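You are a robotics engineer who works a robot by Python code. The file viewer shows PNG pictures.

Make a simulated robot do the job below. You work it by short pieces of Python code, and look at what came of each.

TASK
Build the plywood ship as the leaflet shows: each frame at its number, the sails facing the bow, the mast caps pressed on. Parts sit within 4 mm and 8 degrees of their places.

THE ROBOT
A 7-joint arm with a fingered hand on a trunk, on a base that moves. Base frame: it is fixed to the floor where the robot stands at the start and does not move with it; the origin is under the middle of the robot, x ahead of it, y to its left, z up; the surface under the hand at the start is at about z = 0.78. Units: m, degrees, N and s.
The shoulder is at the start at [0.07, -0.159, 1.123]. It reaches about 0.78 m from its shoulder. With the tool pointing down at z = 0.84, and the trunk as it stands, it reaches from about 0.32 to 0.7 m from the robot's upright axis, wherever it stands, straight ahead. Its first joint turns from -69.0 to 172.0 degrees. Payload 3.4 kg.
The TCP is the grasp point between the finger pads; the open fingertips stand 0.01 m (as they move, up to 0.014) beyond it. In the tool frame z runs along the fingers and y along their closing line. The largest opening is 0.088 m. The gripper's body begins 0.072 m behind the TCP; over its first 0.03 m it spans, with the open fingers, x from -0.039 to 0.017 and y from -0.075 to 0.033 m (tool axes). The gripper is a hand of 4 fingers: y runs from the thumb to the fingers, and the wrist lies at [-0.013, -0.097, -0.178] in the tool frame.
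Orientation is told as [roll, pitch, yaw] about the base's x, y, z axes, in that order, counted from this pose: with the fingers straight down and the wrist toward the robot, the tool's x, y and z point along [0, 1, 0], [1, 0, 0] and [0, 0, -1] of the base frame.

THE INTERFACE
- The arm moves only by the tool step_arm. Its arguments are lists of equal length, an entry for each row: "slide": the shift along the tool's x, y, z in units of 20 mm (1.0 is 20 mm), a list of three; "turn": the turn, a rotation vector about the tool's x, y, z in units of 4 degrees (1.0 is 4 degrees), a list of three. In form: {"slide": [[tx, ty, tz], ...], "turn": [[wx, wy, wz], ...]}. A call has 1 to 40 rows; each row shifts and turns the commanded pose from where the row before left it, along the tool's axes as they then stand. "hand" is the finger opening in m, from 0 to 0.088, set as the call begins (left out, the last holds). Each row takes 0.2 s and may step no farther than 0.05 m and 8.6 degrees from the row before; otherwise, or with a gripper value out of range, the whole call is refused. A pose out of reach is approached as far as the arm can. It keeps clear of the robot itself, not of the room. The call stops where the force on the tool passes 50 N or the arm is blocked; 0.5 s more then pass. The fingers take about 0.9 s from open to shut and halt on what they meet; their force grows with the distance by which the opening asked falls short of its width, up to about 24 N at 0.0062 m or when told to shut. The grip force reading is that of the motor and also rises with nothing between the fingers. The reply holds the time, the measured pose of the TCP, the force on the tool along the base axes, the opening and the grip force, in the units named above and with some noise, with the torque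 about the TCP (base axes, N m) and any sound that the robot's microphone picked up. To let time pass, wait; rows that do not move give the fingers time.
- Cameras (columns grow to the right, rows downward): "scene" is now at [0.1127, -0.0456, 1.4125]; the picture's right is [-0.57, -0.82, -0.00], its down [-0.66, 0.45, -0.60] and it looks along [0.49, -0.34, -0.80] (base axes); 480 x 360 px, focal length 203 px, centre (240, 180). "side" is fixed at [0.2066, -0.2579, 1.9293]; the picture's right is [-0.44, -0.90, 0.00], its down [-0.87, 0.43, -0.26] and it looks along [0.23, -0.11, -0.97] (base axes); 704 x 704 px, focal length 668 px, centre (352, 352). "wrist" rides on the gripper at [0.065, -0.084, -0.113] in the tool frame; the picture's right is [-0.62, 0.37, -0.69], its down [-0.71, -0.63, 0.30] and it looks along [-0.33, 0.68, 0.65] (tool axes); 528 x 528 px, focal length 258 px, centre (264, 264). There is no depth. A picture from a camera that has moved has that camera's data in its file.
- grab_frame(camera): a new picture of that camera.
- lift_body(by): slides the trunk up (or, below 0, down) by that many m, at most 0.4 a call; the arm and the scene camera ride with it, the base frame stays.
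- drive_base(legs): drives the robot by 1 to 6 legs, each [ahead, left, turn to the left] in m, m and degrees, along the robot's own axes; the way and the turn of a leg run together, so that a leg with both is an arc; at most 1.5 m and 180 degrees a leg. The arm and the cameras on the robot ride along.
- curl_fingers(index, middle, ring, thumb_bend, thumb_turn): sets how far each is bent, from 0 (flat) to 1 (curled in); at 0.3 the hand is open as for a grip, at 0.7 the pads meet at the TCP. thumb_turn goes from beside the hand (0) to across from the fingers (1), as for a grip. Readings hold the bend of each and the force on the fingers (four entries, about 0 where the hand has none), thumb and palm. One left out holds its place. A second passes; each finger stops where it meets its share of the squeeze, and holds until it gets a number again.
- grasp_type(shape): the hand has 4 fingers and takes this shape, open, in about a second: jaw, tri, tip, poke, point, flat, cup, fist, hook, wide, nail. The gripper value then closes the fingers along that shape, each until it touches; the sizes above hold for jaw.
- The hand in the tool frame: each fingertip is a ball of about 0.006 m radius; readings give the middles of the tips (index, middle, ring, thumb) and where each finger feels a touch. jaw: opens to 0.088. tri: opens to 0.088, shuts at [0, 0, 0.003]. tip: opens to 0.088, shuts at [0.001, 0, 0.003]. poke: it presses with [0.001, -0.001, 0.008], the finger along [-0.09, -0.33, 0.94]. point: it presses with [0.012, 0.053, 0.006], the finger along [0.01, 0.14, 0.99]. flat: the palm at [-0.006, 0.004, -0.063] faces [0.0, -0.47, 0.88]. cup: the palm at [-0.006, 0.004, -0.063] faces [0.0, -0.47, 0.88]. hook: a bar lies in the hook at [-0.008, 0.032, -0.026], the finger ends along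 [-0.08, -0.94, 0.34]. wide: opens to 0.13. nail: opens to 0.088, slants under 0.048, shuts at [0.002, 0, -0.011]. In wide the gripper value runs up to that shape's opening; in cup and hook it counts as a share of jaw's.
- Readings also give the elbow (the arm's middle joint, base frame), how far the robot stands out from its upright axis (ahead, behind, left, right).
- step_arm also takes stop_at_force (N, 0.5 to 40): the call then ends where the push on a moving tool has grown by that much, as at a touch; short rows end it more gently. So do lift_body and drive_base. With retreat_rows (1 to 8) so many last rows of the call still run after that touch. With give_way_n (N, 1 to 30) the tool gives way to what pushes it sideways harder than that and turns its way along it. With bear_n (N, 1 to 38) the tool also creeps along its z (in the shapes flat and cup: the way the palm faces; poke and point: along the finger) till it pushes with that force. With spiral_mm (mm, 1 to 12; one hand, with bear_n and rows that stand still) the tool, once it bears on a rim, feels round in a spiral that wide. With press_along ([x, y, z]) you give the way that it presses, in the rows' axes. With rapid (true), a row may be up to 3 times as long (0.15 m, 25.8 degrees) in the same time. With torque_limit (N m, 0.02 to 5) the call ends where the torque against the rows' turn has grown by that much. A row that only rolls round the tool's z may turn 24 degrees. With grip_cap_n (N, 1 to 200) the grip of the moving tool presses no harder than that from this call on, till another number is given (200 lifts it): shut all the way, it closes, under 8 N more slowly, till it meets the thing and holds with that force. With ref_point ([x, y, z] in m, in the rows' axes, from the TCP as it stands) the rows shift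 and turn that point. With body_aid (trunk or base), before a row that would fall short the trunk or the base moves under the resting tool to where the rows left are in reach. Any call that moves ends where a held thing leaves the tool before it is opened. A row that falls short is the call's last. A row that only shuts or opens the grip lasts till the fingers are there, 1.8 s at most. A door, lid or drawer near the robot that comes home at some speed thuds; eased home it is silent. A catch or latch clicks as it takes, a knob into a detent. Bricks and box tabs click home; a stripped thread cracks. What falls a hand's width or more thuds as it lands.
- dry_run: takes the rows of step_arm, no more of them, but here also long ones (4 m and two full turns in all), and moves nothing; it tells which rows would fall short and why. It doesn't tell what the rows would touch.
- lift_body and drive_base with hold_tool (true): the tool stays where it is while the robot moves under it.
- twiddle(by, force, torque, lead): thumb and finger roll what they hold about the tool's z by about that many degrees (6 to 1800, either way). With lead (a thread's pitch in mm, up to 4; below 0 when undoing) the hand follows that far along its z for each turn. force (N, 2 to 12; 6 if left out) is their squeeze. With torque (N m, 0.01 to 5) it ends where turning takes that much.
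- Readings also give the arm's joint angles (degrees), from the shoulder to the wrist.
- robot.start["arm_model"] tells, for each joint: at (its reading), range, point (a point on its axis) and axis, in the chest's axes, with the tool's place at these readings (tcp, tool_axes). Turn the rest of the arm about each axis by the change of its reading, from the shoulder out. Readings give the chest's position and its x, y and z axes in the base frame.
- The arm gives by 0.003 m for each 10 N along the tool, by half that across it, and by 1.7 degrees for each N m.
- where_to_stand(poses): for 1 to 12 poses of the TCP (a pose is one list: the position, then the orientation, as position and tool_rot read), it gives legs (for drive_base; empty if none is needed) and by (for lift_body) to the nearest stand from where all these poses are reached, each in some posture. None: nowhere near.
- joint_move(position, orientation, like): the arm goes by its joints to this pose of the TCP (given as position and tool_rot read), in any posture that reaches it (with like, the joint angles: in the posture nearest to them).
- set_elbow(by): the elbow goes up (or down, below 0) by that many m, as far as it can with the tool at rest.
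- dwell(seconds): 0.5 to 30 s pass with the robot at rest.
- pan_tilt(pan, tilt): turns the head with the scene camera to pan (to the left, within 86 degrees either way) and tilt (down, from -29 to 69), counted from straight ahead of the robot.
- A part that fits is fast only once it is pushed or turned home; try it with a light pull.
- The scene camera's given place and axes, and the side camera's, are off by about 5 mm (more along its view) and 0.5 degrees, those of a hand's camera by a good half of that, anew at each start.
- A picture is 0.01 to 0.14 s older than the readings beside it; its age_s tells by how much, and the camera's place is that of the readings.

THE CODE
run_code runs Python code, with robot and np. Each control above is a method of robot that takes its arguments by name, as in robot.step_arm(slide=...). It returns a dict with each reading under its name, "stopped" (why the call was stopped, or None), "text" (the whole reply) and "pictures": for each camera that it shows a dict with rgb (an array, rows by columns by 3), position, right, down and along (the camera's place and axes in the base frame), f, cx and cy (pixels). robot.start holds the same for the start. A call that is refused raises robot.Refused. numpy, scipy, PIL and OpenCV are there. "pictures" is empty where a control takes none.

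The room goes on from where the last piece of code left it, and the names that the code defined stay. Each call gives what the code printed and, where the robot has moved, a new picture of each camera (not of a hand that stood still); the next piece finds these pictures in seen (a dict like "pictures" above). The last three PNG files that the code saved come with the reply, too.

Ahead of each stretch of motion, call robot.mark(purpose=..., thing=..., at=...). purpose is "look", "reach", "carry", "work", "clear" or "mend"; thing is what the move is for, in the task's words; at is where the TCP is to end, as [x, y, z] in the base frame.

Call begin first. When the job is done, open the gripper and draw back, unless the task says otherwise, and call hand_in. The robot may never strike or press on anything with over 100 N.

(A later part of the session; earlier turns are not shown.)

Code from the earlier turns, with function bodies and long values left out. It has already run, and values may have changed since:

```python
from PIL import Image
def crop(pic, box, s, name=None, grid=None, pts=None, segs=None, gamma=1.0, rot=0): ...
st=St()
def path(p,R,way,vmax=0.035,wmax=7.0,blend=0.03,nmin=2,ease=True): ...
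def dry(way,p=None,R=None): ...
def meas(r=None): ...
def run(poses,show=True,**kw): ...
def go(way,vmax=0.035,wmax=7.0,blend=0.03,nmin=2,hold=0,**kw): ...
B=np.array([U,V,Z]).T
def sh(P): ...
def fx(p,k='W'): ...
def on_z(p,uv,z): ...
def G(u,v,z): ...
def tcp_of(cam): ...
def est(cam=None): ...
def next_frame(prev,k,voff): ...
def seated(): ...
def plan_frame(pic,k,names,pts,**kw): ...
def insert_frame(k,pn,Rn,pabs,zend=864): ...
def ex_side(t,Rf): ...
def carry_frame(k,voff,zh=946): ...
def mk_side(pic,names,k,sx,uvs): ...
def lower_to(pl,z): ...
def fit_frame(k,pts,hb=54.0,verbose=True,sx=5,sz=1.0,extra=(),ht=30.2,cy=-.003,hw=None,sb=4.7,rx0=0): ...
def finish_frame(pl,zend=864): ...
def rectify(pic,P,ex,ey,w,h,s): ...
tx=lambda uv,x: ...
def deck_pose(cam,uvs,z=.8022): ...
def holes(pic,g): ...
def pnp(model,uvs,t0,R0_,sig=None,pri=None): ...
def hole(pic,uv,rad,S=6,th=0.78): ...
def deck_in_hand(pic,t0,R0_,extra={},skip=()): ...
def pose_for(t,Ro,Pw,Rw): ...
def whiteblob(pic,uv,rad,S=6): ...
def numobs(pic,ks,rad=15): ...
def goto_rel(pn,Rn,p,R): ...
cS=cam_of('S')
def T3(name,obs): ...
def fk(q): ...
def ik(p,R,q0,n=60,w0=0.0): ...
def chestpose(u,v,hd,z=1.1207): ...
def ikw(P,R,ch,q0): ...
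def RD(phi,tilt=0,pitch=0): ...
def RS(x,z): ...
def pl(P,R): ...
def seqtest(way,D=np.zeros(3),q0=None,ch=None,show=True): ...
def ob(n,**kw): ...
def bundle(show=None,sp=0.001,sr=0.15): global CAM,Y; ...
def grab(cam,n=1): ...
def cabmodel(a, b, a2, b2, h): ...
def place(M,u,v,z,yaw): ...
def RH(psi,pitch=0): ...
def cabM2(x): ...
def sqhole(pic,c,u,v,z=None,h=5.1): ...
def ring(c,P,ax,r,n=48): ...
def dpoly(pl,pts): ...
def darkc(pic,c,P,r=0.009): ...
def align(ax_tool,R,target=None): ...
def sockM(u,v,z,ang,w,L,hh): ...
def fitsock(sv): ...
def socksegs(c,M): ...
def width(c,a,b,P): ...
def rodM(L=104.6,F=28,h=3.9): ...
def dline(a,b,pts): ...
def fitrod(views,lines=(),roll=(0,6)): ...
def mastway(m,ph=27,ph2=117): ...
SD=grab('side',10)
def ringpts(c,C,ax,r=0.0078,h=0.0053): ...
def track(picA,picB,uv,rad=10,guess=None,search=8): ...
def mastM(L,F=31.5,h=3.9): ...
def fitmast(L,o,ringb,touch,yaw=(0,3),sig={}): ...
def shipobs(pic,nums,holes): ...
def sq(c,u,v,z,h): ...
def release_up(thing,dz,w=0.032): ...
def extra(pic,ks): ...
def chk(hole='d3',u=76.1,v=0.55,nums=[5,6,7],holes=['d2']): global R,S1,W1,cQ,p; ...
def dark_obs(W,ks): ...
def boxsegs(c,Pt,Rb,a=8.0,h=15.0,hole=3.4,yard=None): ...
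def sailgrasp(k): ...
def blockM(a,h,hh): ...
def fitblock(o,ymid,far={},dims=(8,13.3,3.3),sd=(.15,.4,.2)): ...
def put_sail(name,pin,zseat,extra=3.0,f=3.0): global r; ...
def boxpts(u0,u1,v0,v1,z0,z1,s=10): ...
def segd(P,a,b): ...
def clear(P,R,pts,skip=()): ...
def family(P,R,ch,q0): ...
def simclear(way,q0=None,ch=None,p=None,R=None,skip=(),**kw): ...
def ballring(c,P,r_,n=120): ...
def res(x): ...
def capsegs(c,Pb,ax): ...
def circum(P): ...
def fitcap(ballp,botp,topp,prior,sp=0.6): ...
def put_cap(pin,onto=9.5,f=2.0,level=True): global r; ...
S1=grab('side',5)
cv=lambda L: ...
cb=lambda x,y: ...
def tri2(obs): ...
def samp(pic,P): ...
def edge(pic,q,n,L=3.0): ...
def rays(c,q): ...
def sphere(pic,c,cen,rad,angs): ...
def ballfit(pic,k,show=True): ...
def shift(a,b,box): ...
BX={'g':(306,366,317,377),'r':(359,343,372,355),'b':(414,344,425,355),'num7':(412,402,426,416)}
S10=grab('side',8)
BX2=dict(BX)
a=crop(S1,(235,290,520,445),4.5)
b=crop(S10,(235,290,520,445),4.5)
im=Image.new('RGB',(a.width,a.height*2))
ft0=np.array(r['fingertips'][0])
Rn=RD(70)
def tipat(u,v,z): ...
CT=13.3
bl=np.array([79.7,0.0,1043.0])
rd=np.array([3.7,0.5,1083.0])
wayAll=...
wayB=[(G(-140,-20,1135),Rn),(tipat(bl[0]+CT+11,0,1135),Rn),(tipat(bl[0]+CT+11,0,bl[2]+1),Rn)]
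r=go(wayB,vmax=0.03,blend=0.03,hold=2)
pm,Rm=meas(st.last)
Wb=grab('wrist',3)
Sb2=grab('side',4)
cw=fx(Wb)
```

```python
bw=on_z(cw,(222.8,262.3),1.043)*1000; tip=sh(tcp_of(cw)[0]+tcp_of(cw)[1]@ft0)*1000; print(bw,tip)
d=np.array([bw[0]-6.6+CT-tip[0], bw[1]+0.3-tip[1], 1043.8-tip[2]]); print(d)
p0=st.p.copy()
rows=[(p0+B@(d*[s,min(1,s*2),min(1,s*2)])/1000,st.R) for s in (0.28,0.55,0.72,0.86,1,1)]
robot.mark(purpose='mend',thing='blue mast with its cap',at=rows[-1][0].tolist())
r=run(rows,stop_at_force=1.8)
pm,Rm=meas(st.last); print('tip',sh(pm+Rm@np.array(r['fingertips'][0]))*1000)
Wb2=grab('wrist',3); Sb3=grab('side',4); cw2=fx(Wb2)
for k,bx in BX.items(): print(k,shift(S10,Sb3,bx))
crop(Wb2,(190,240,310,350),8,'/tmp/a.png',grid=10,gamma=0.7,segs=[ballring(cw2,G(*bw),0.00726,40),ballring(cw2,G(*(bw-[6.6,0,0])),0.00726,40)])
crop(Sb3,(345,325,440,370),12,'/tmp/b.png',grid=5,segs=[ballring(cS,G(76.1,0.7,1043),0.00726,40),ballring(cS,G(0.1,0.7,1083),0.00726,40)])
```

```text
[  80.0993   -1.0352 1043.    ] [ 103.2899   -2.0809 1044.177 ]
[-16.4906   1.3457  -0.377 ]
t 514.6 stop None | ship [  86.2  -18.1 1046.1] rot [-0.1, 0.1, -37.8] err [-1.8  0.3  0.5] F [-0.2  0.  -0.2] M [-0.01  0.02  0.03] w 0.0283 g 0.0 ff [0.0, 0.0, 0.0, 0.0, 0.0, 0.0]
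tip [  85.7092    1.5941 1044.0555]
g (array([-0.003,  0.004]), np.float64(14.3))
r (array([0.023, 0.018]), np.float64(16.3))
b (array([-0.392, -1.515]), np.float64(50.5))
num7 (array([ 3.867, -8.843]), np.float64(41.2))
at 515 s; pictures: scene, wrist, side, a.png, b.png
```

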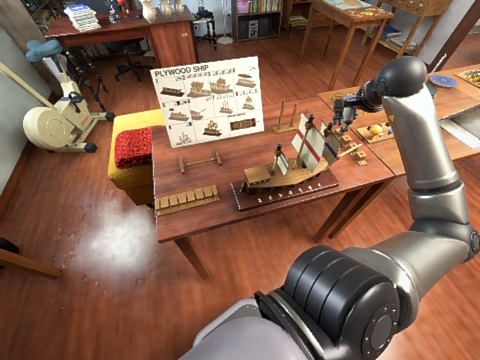

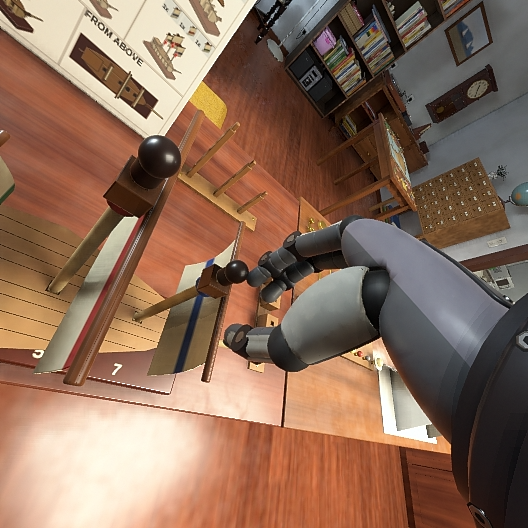

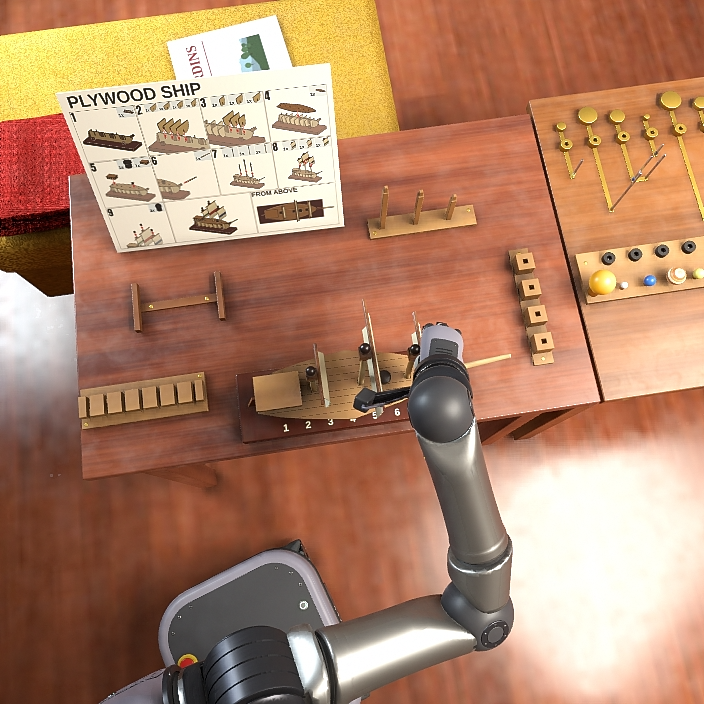

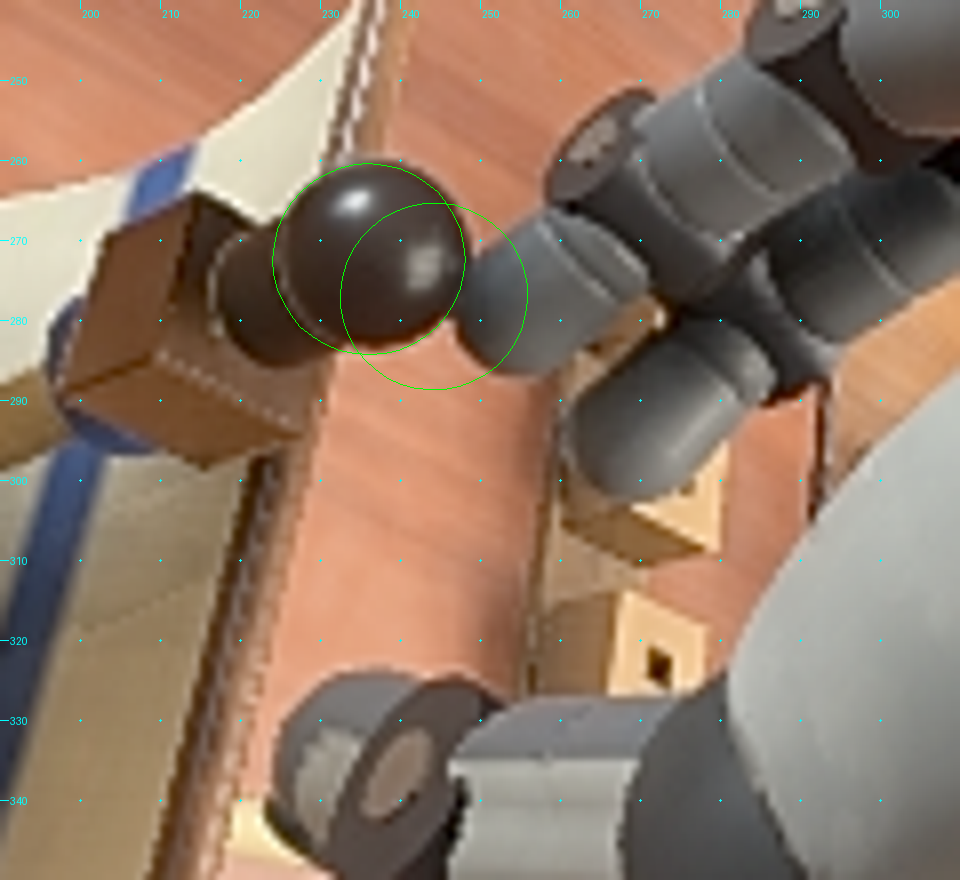

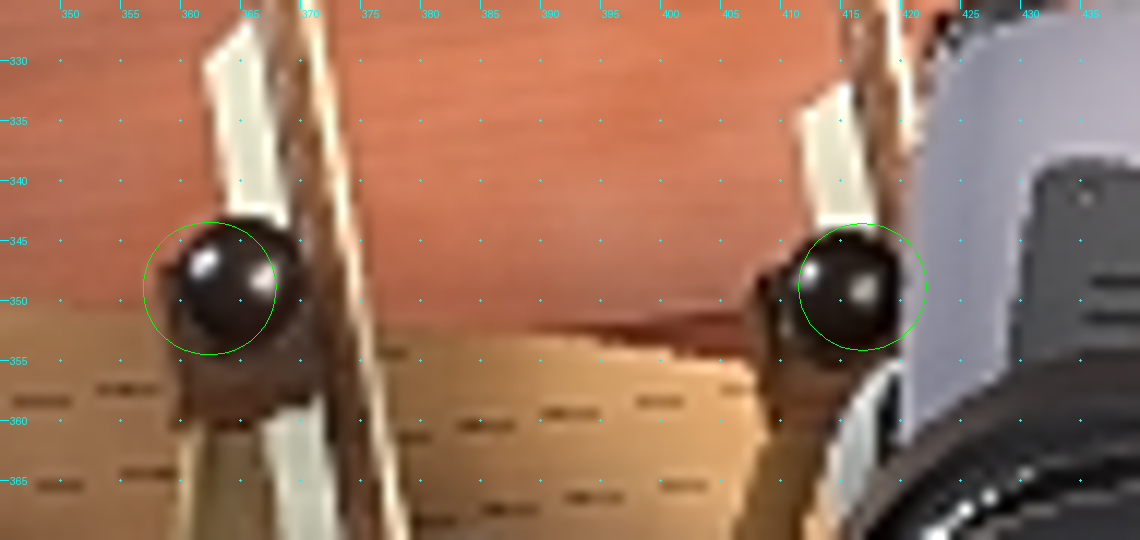

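```python
p0=st.p.copy()
pre=[(p0+B@np.array([x,0,z])/1000,st.R) for x,z in ((-0.8,0),(1.5,0),(4.5,1),(8,4))]
way=[(tipat(bl[0]+CT+4,0,1068),Rn),(tipat(rd[0]+CT+30,0.3,rd[2]+2),Rn),(tipat(rd[0]+CT+10,0.3,rd[2]+1),Rn)]
ps=pre+path(pre[-1][0],st.R,way,0.02,7.0,0.012,2); ps+=[ps[-1]]*2
print([(sh(q[0]+Rn@ft0)*1000).round(0).tolist() for q in ps])
robot.mark(purpose='mend',thing='red mast with its cap',at=ps[-1][0].tolist())
r=run(ps)
pm,Rm=meas(st.last); print('tip',sh(pm+Rm@np.array(r['fingertips'][0]))*1000)
Wr=grab('wrist',3); Sr2=grab('side',4); cw=fx(Wr)
for k,bx in BX.items(): print(k,shift(S10,Sr2,bx))
crop(Wr,(190,240,310,350),8,'/tmp/a.png',grid=10,gamma=0.7,segs=[ballring(cw,G(*rd),0.00726,40)])
crop(Sr2,(345,325,440,370),12,'/tmp/b.png',grid=5,segs=[ballring(cS,G(76.1,0.7,1043),0.00726,40),ballring(cS,G(0.1,0.7,1083),0.00726,40)])
```

```text
[[87.0, 1.0, 1044.0], [89.0, 1.0, 1044.0], [92.0, 1.0, 1045.0], [96.0, 1.0, 1048.0], [96.0, 1.0, 1052.0], [95.0, 0.0, 1063.0], [80.0, 0.0, 1074.0], [61.0, 0.0, 1080.0], [43.0, 0.0, 1084.0], [31.0, 0.0, 1084.0], [27.0, 0.0, 1084.0], [27.0, 0.0, 1084.0], [27.0, 0.0, 1084.0]]
t 517.3 stop None | ship [  27.4  -21.4 1084.7] rot [-0.2, 0.1, -37.8] err [-0.1 -2.  -1.3] F [-0.7  0.6 -0.5] M [ 0.02 -0.02  0.02] w 0.0283 g 0.1 ff [0.1, 0.0, 0.0, 0.0, 0.0, 0.1]
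    {'mean force': [-0.02, 0.09, -0.15]}
tip [  26.892    -1.7476 1082.6429]
g (array([0.078, 0.007]), np.float64(14.8))
r (array([0.136, 0.062]), np.float64(22.6))
b (array([-0.691,  0.127]), np.float64(50.2))
num7 (array([-0.603,  1.369]), np.float64(46.2))
at 517 s; pictures: scene, wrist, side, a.png, b.png
```

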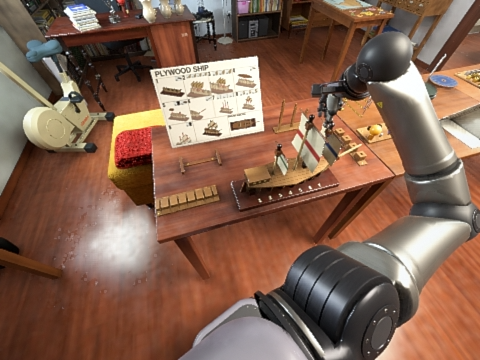

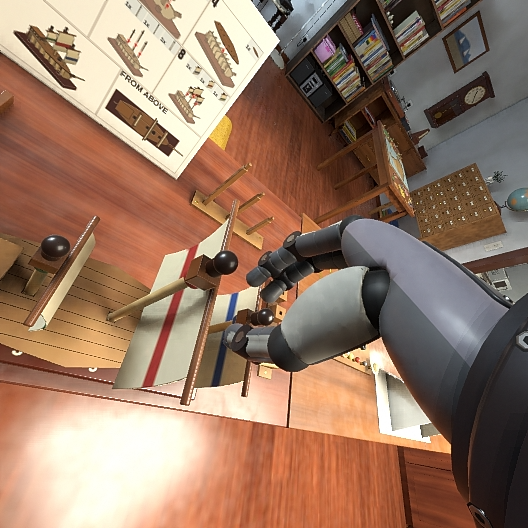

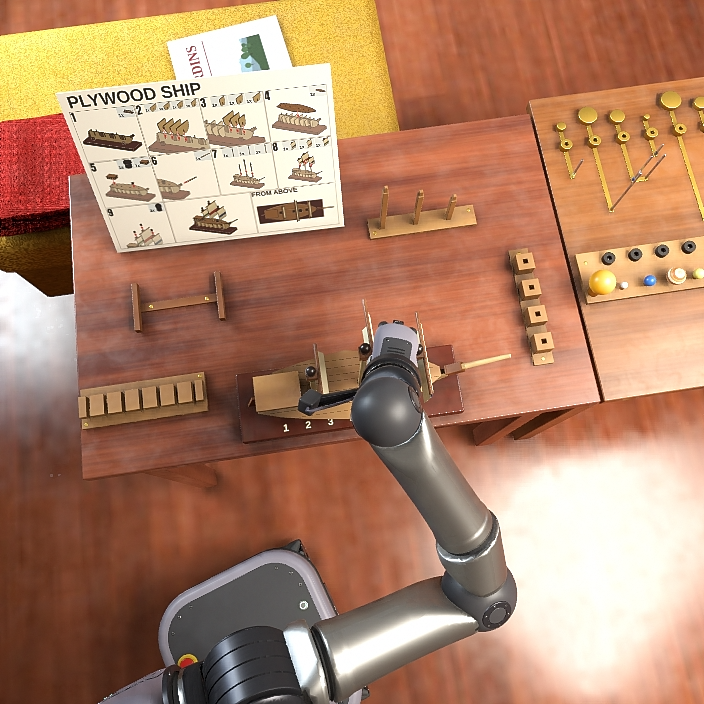

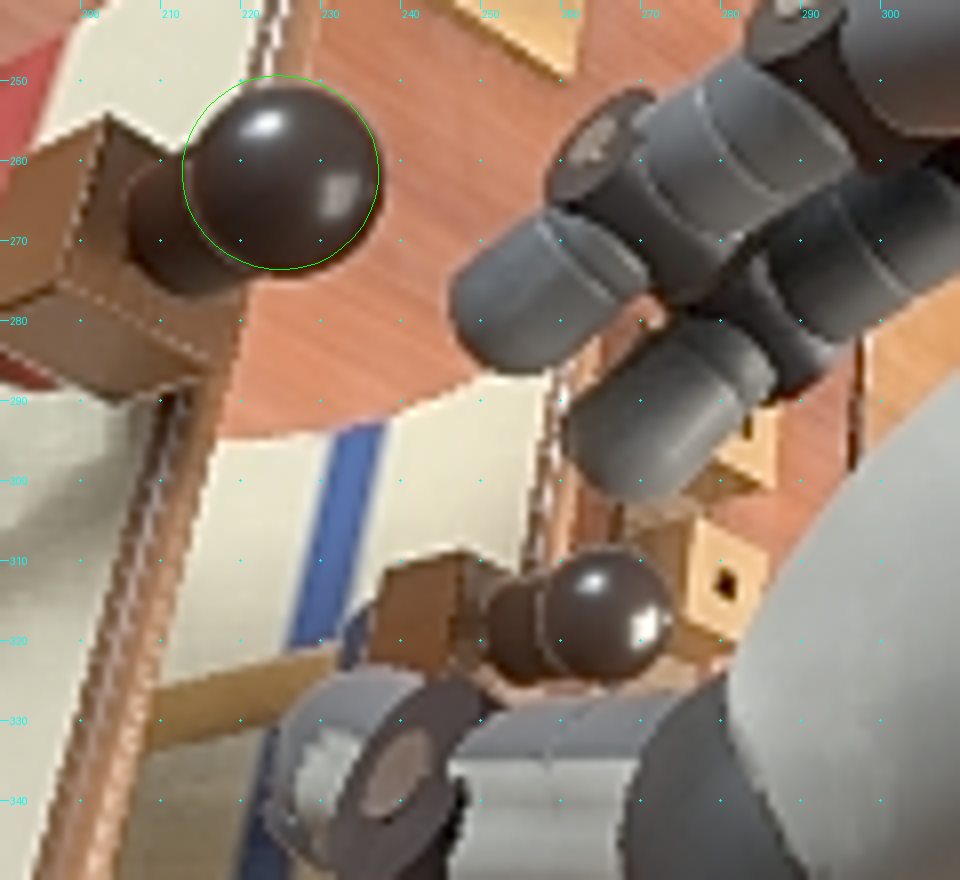

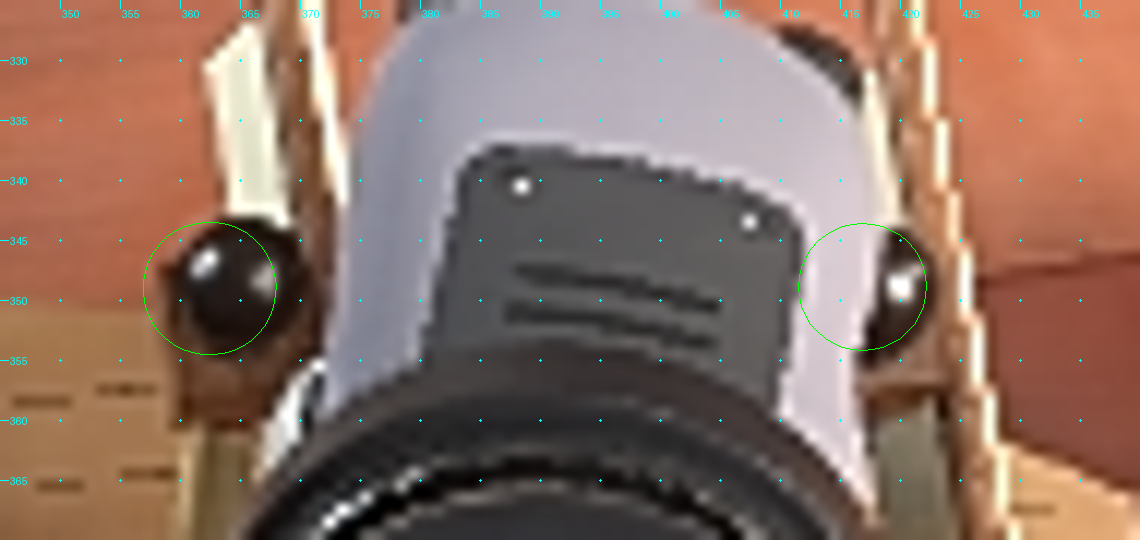

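```python
bw=on_z(cw,(226.0,262.6),1.083)*1000; tip=sh(tcp_of(cw)[0]+tcp_of(cw)[1]@ft0)*1000; print(bw,tip)
d=np.array([bw[0]-7.2+CT-tip[0], -0.3, 0.0]); print(d)
p0=st.p.copy()
rows=[(p0+B@(d*[s,min(1,s*2),min(1,s*2)])/1000,st.R) for s in (0.28,0.55,0.72,0.86,1,1)]
robot.mark(purpose='mend',thing='red mast with its cap',at=rows[-1][0].tolist())
r=run(rows,stop_at_force=1.8)
pm,Rm=meas(st.last); print('tip',sh(pm+Rm@np.array(r['fingertips'][0]))*1000)
Sr3=grab('side',4)
crop(Sr3,(345,325,440,370),12,'/tmp/b.png',grid=5,segs=[ballring(cS,G(76.1,0.7,1043),0.00726,40),ballring(cS,G(0.1,0.7,1083),0.00726,40)])
```

```text
[   4.4426    0.1835 1083.    ] [  25.7125   -1.5267 1083.7776]
[-15.1699  -0.3      0.    ]
t 518.8 stop None | ship [  11.4  -20.6 1086.4] rot [-0.1, 0.1, -37.8] err [-0.9 -0.9  0.4] F [ 0.2 -1.1 -0.3] M [-0.   -0.03  0.03] w 0.0283 g 0.0 ff [0.1, 0.0, 0.0, 0.1, 0.0, 0.0]
tip [  10.8629   -0.9327 1084.3555]
at 519 s; pictures: scene, wrist, side, b.png
```

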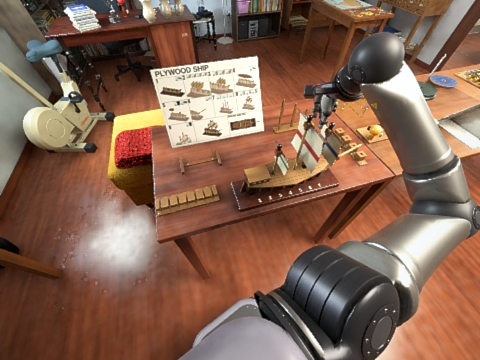

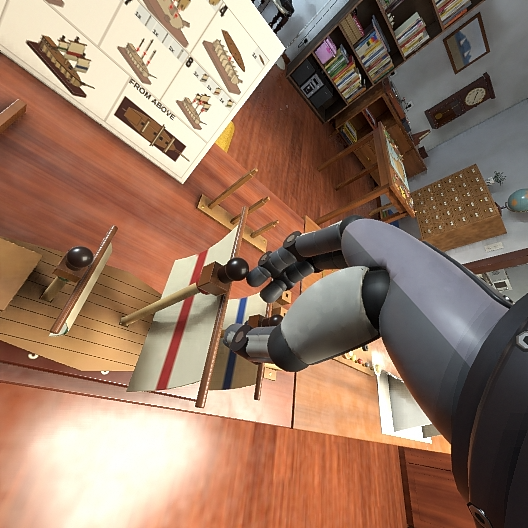

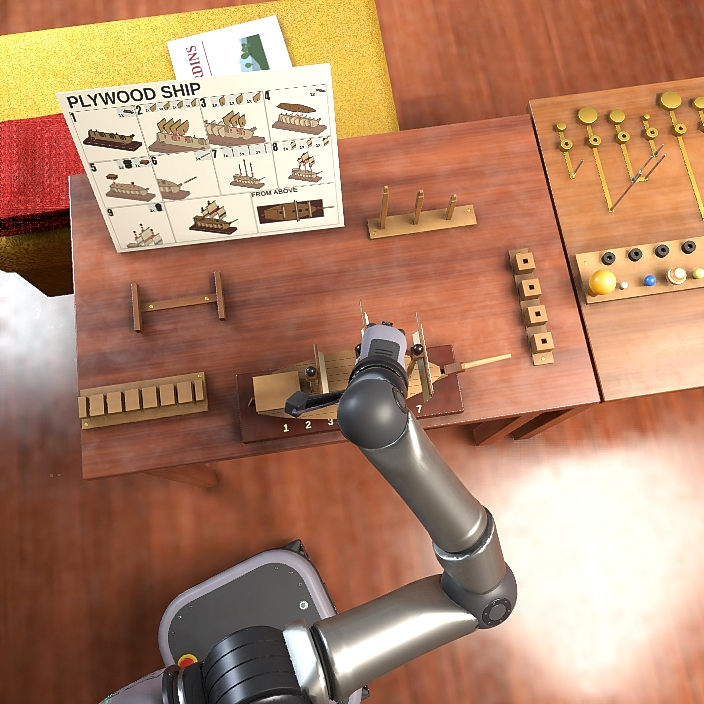

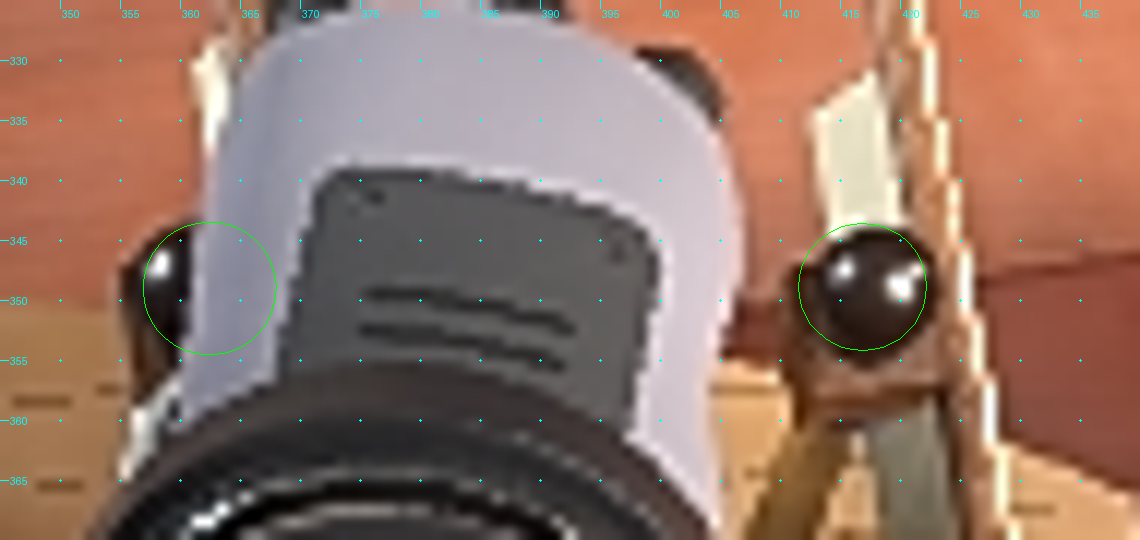

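```python
p0=st.p.copy()
pre=[(p0+B@np.array([x,0,z])/1000,st.R) for x,z in ((-1.5,0),(-2.0,0),(-2.0,0),(0.5,0),(3.5,0.5),(7,2),(10,6))]
way=[(pre[-1][0]+B@np.array([3,-3,48])/1000,Rn),(G(10,-120,1145),Rn)]
ps=pre+path(pre[-1][0],st.R,way,0.028,7.0,0.02,2)
print(dry([(pre[-1][0],Rn)]+way)['text'][:40])
robot.mark(purpose='mend',thing='red mast with its cap',at=pre[2][0].tolist())
r=run(pre[:3],stop_at_force=1.8)
if r['stopped'] is None:
    robot.mark(purpose='clear',thing='red mast with its cap',at=ps[-1][0].tolist())
    r=run(ps[3:])
S11=grab('side',8)
for k,bx in BX2.items(): print(k,shift(S10,S11,bx))
crop(S11,(295,325,440,385),9,'/tmp/b.png',grid=10,segs=[ballring(cS,G(76.1,0.7,1043),0.00726,40),ballring(cS,G(0.1,0.7,1083),0.00726,40),ballring(cS,G(-75.8,0.7,1003),0.00726,40)])
```

```text
every row is in reach
fingertips at the last pose, as now bent (base frame): [[0.305, -0.348, 1.142], [0.295, -0.36, 1.142], [0.268, -0.355, 1.192], [0.27, -0.33, 1.143]]
every row is in reach
fingertips at the 
t 519.5 stop None | ship [   9.6  -20.4 1086.2] rot [-0.1, 0.1, -37.8] err [-0.8 -0.8  0.2] F [ 0.1 -0.1 -0.3] M [ 0.01 -0.03  0.01] w 0.0283 g 0.1 ff [0.1, 0.1, 0.0, 0.1, 0.0, 0.1]
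t 522.4 stop None | ship [   9.5 -120.8 1146.5] rot [-0.1, 0.0, -37.8] err [-0.5 -0.8  1.5] F [-0.3 -0.1  0. ] M [ 0.01 -0.01 -0.01] w 0.0283 g 0.0 ff [0.0, 0.1, 0.0, 0.0, 0.1, 0.0]
g (array([ 0.039, -0.068]), np.float64(10.5))
r (array([-1.907, -0.006]), np.float64(15.5))
b (array([-1.085,  0.043]), np.float64(14.2))
num7 (array([0.411, 4.497]), np.float64(46.0))
num6 (array([-0.751,  1.388]), np.float64(57.6))
num1 (array([-0.002,  0.025]), np.float64(24.7))
capstan (array([ 0.012, -0.018]), np.float64(2.8))
cabin (array([-0.003, -0.004]), np.float64(0.9))
cabin2 (array([-0.018, -0.053]), np.float64(4.2))
deck (array([-0.007, -0.004]), np.float64(1.7))
deck2 (array([-0.016, -0.003]), np.float64(1.0))
bowsprit (array([ 0.002, -0.001]), np.float64(1.0))
socket (array([ 0.001, -0.003]), np.float64(1.5))
plate (array([-0.001,  0.001]), np.float64(0.6))
rack (array([-0.   ,  0.001]), np.float64(0.4))
at 522 s; pictures: scene, wrist, side, b.png
```

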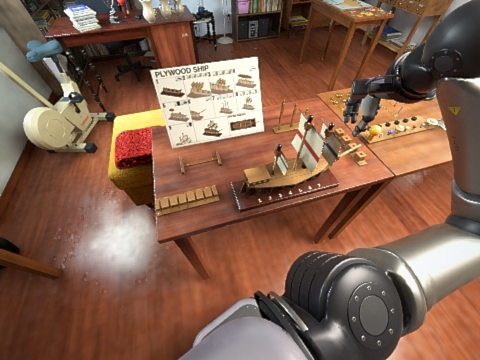

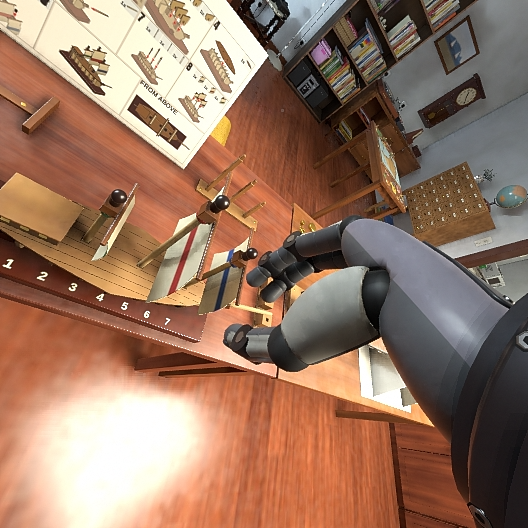

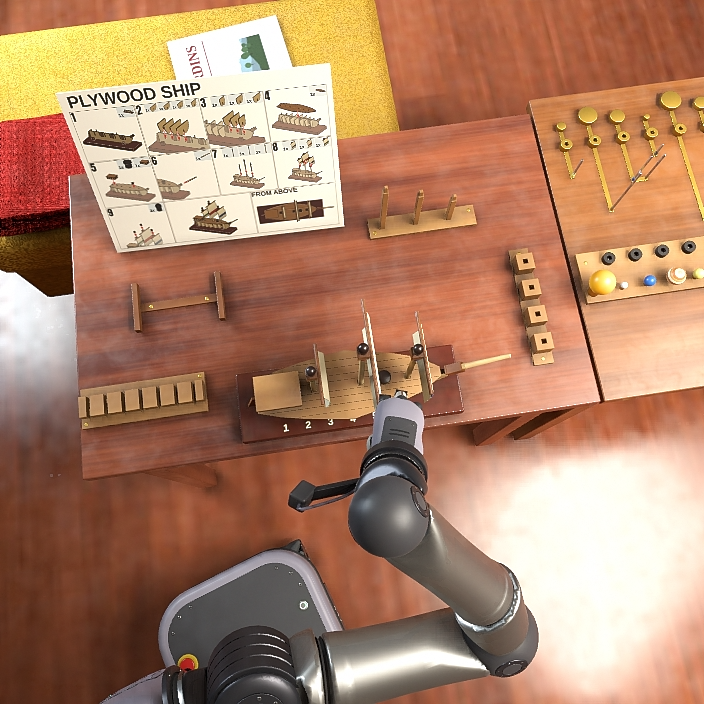

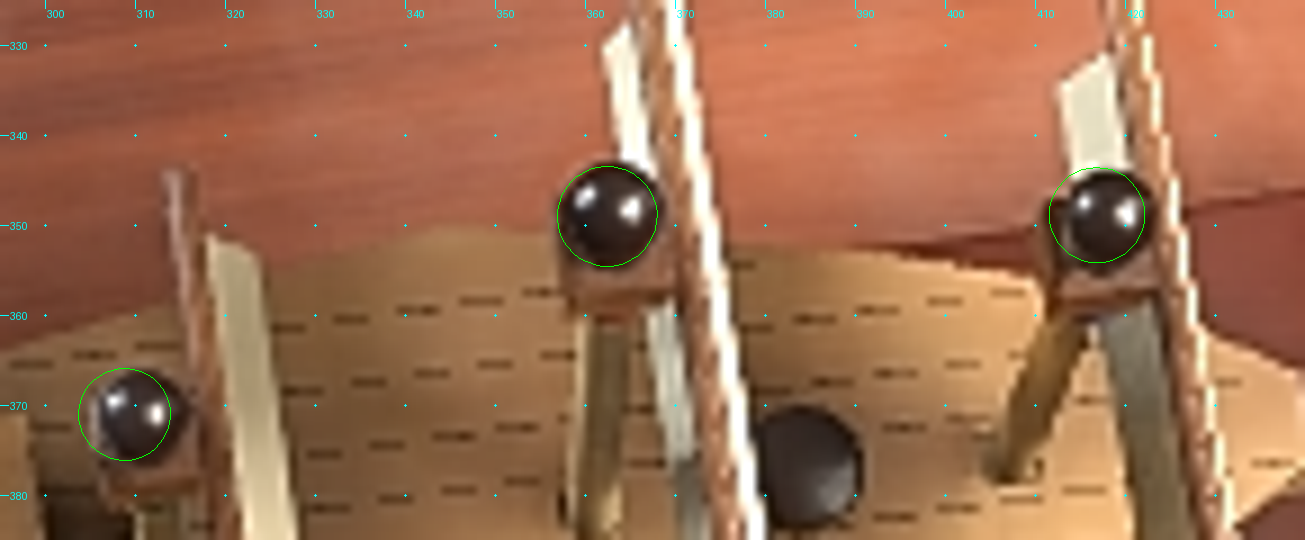

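```python
robot.dwell(seconds=4)
S12=grab('side',8); W12=grab('wrist',5); C12=grab('scene',5)
for k in 'grb': print(k,shift(S11,S12,BX[k]))
balls={'g':(310.9,371.2),'r':(363.2,348.8),'b':(418.5,349.1)}
for k in 'grb': ballfit(S12,k)
crop(W12,(0,150,300,360),4.5,'/tmp/a.png',gamma=0.8)
crop(C12,(220,100,375,220),8,'/tmp/b.png',gamma=0.8)
crop(S12,(230,285,530,445),4.5,'/tmp/c.png')
```

```text
g (array([0.001, 0.001]), np.float64(0.6))
r (array([-0.   , -0.001]), np.float64(0.4))
b (array([ 0.001, -0.002]), np.float64(0.4))
g [310.97 371.3    5.1 ] rad0 5.05 n 31 sd 0.3 off [ 2.86 -0.7 ]
r [362.92 348.88   5.92] rad0 5.5 n 33 sd 0.45 off [0.66 0.27]
b [418.54 349.18   5.34] rad0 5.22 n 30 sd 0.43 off [ 2.25 -0.59]
at 526 s; pictures: scene, wrist, side, a.png, b.png, c.png
```

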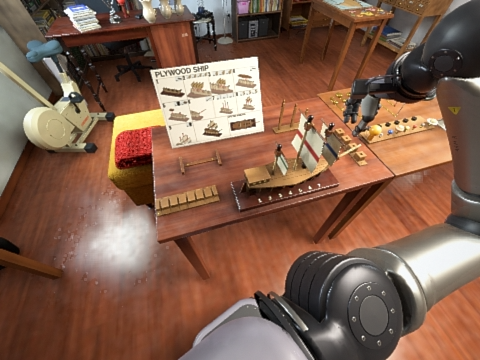

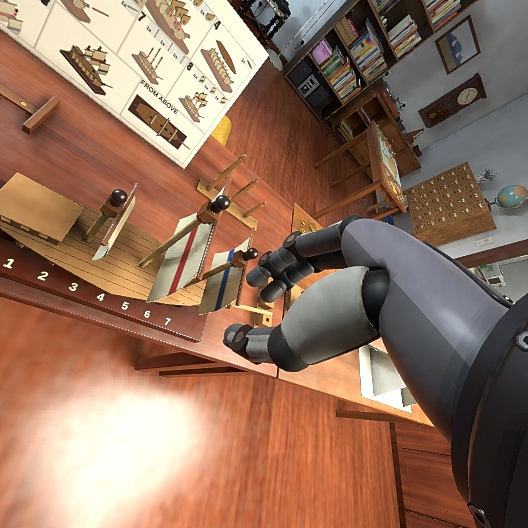

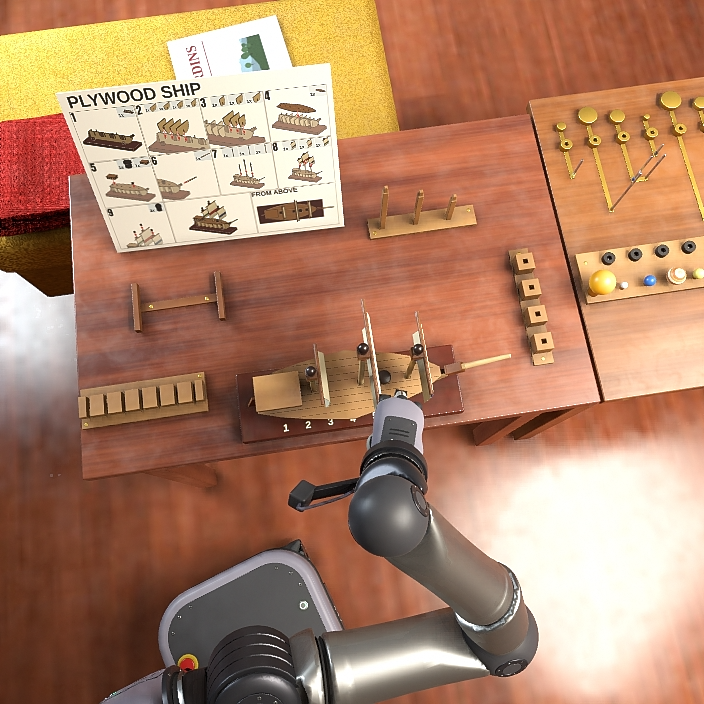

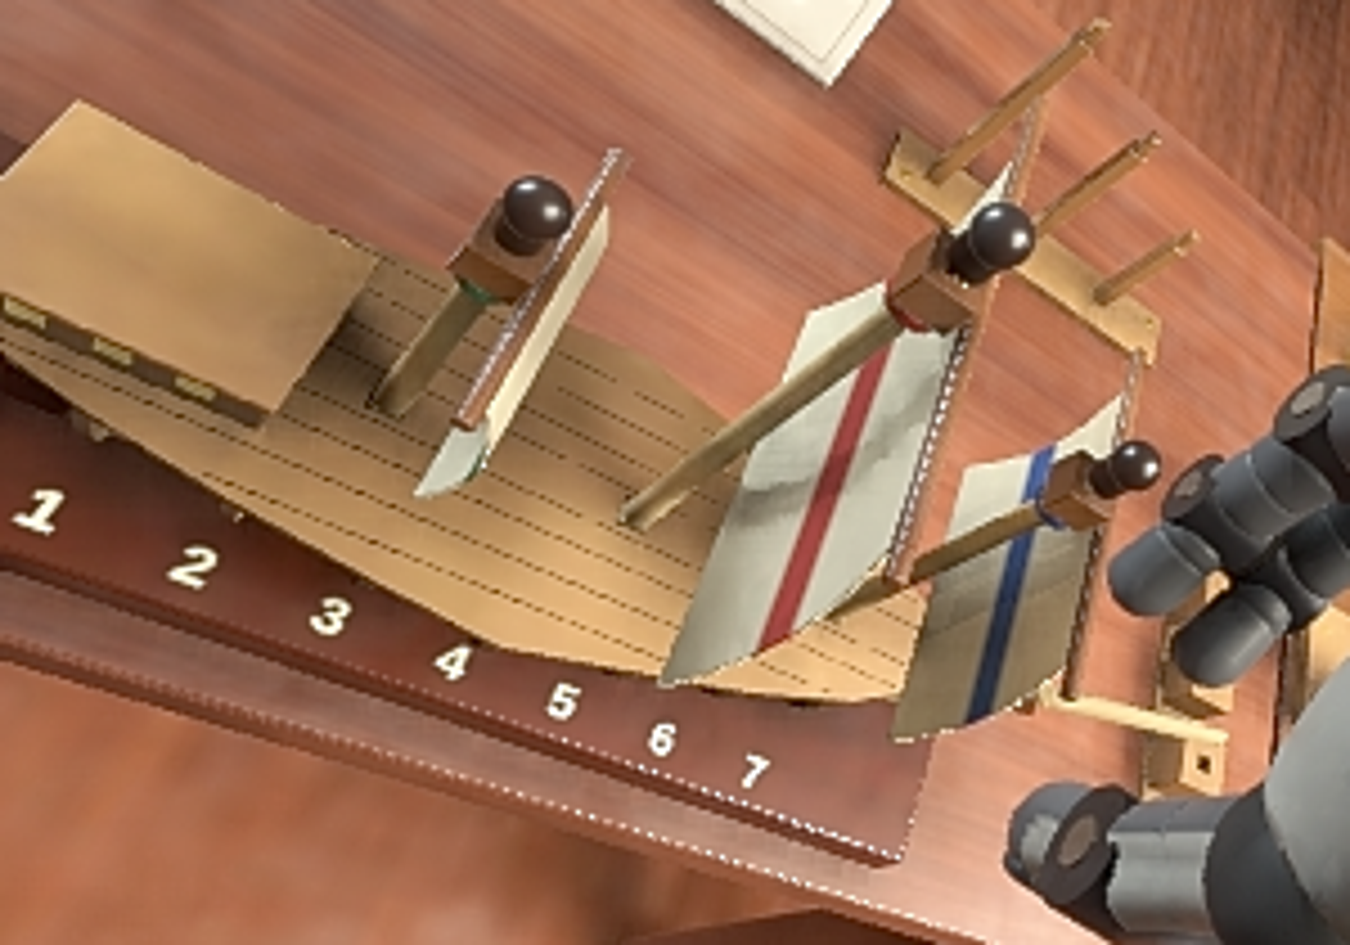

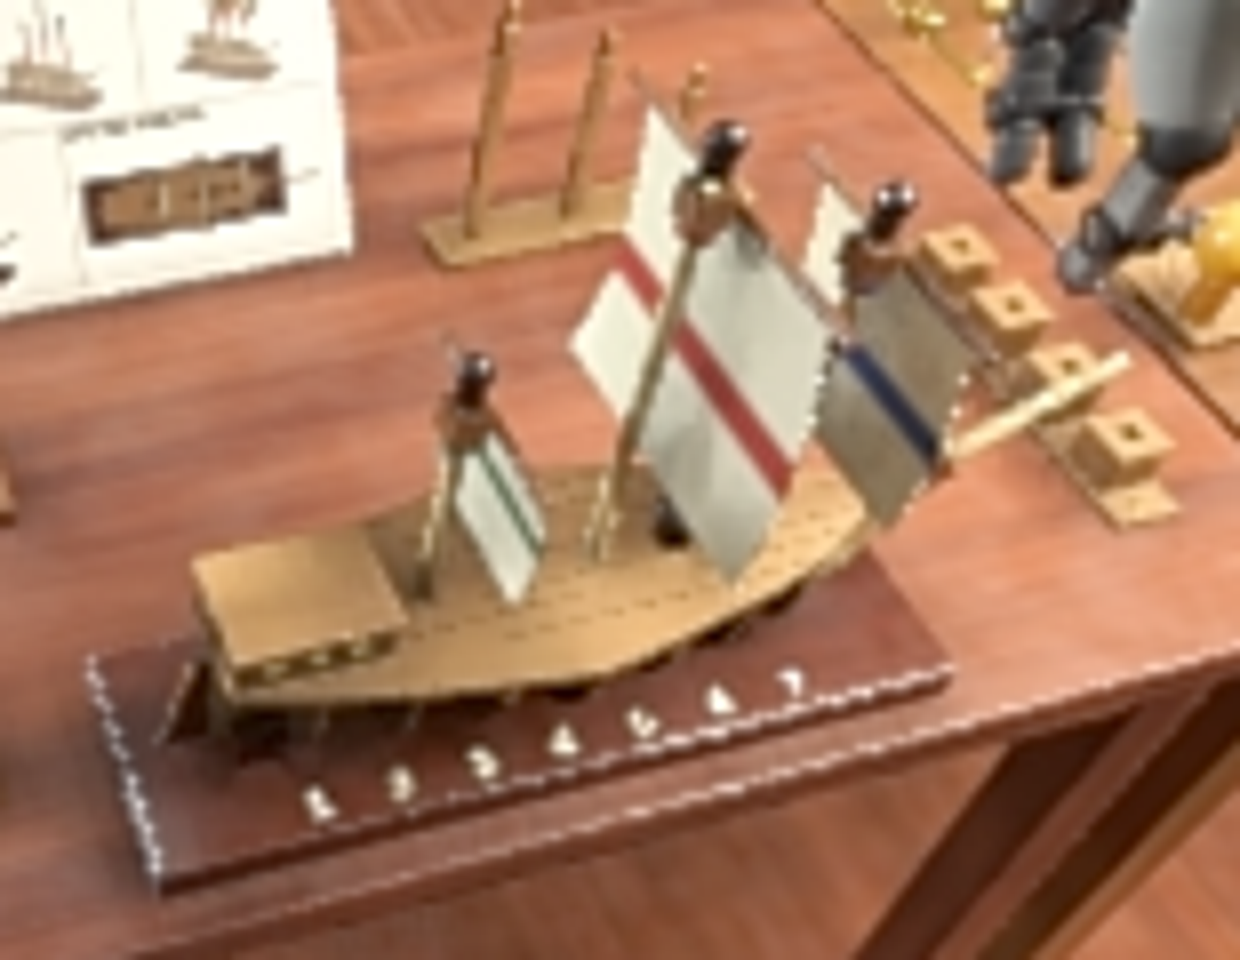

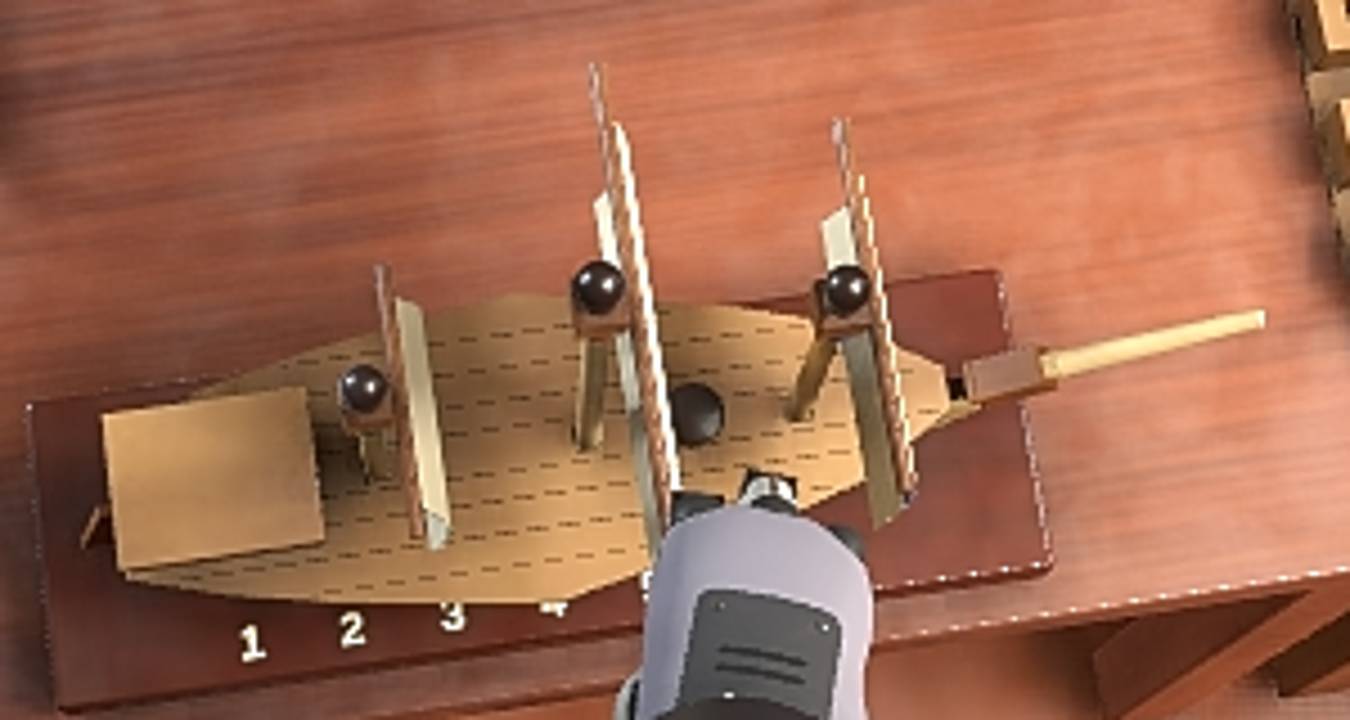

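Request:
hand_in()

```text
Handed in.
```

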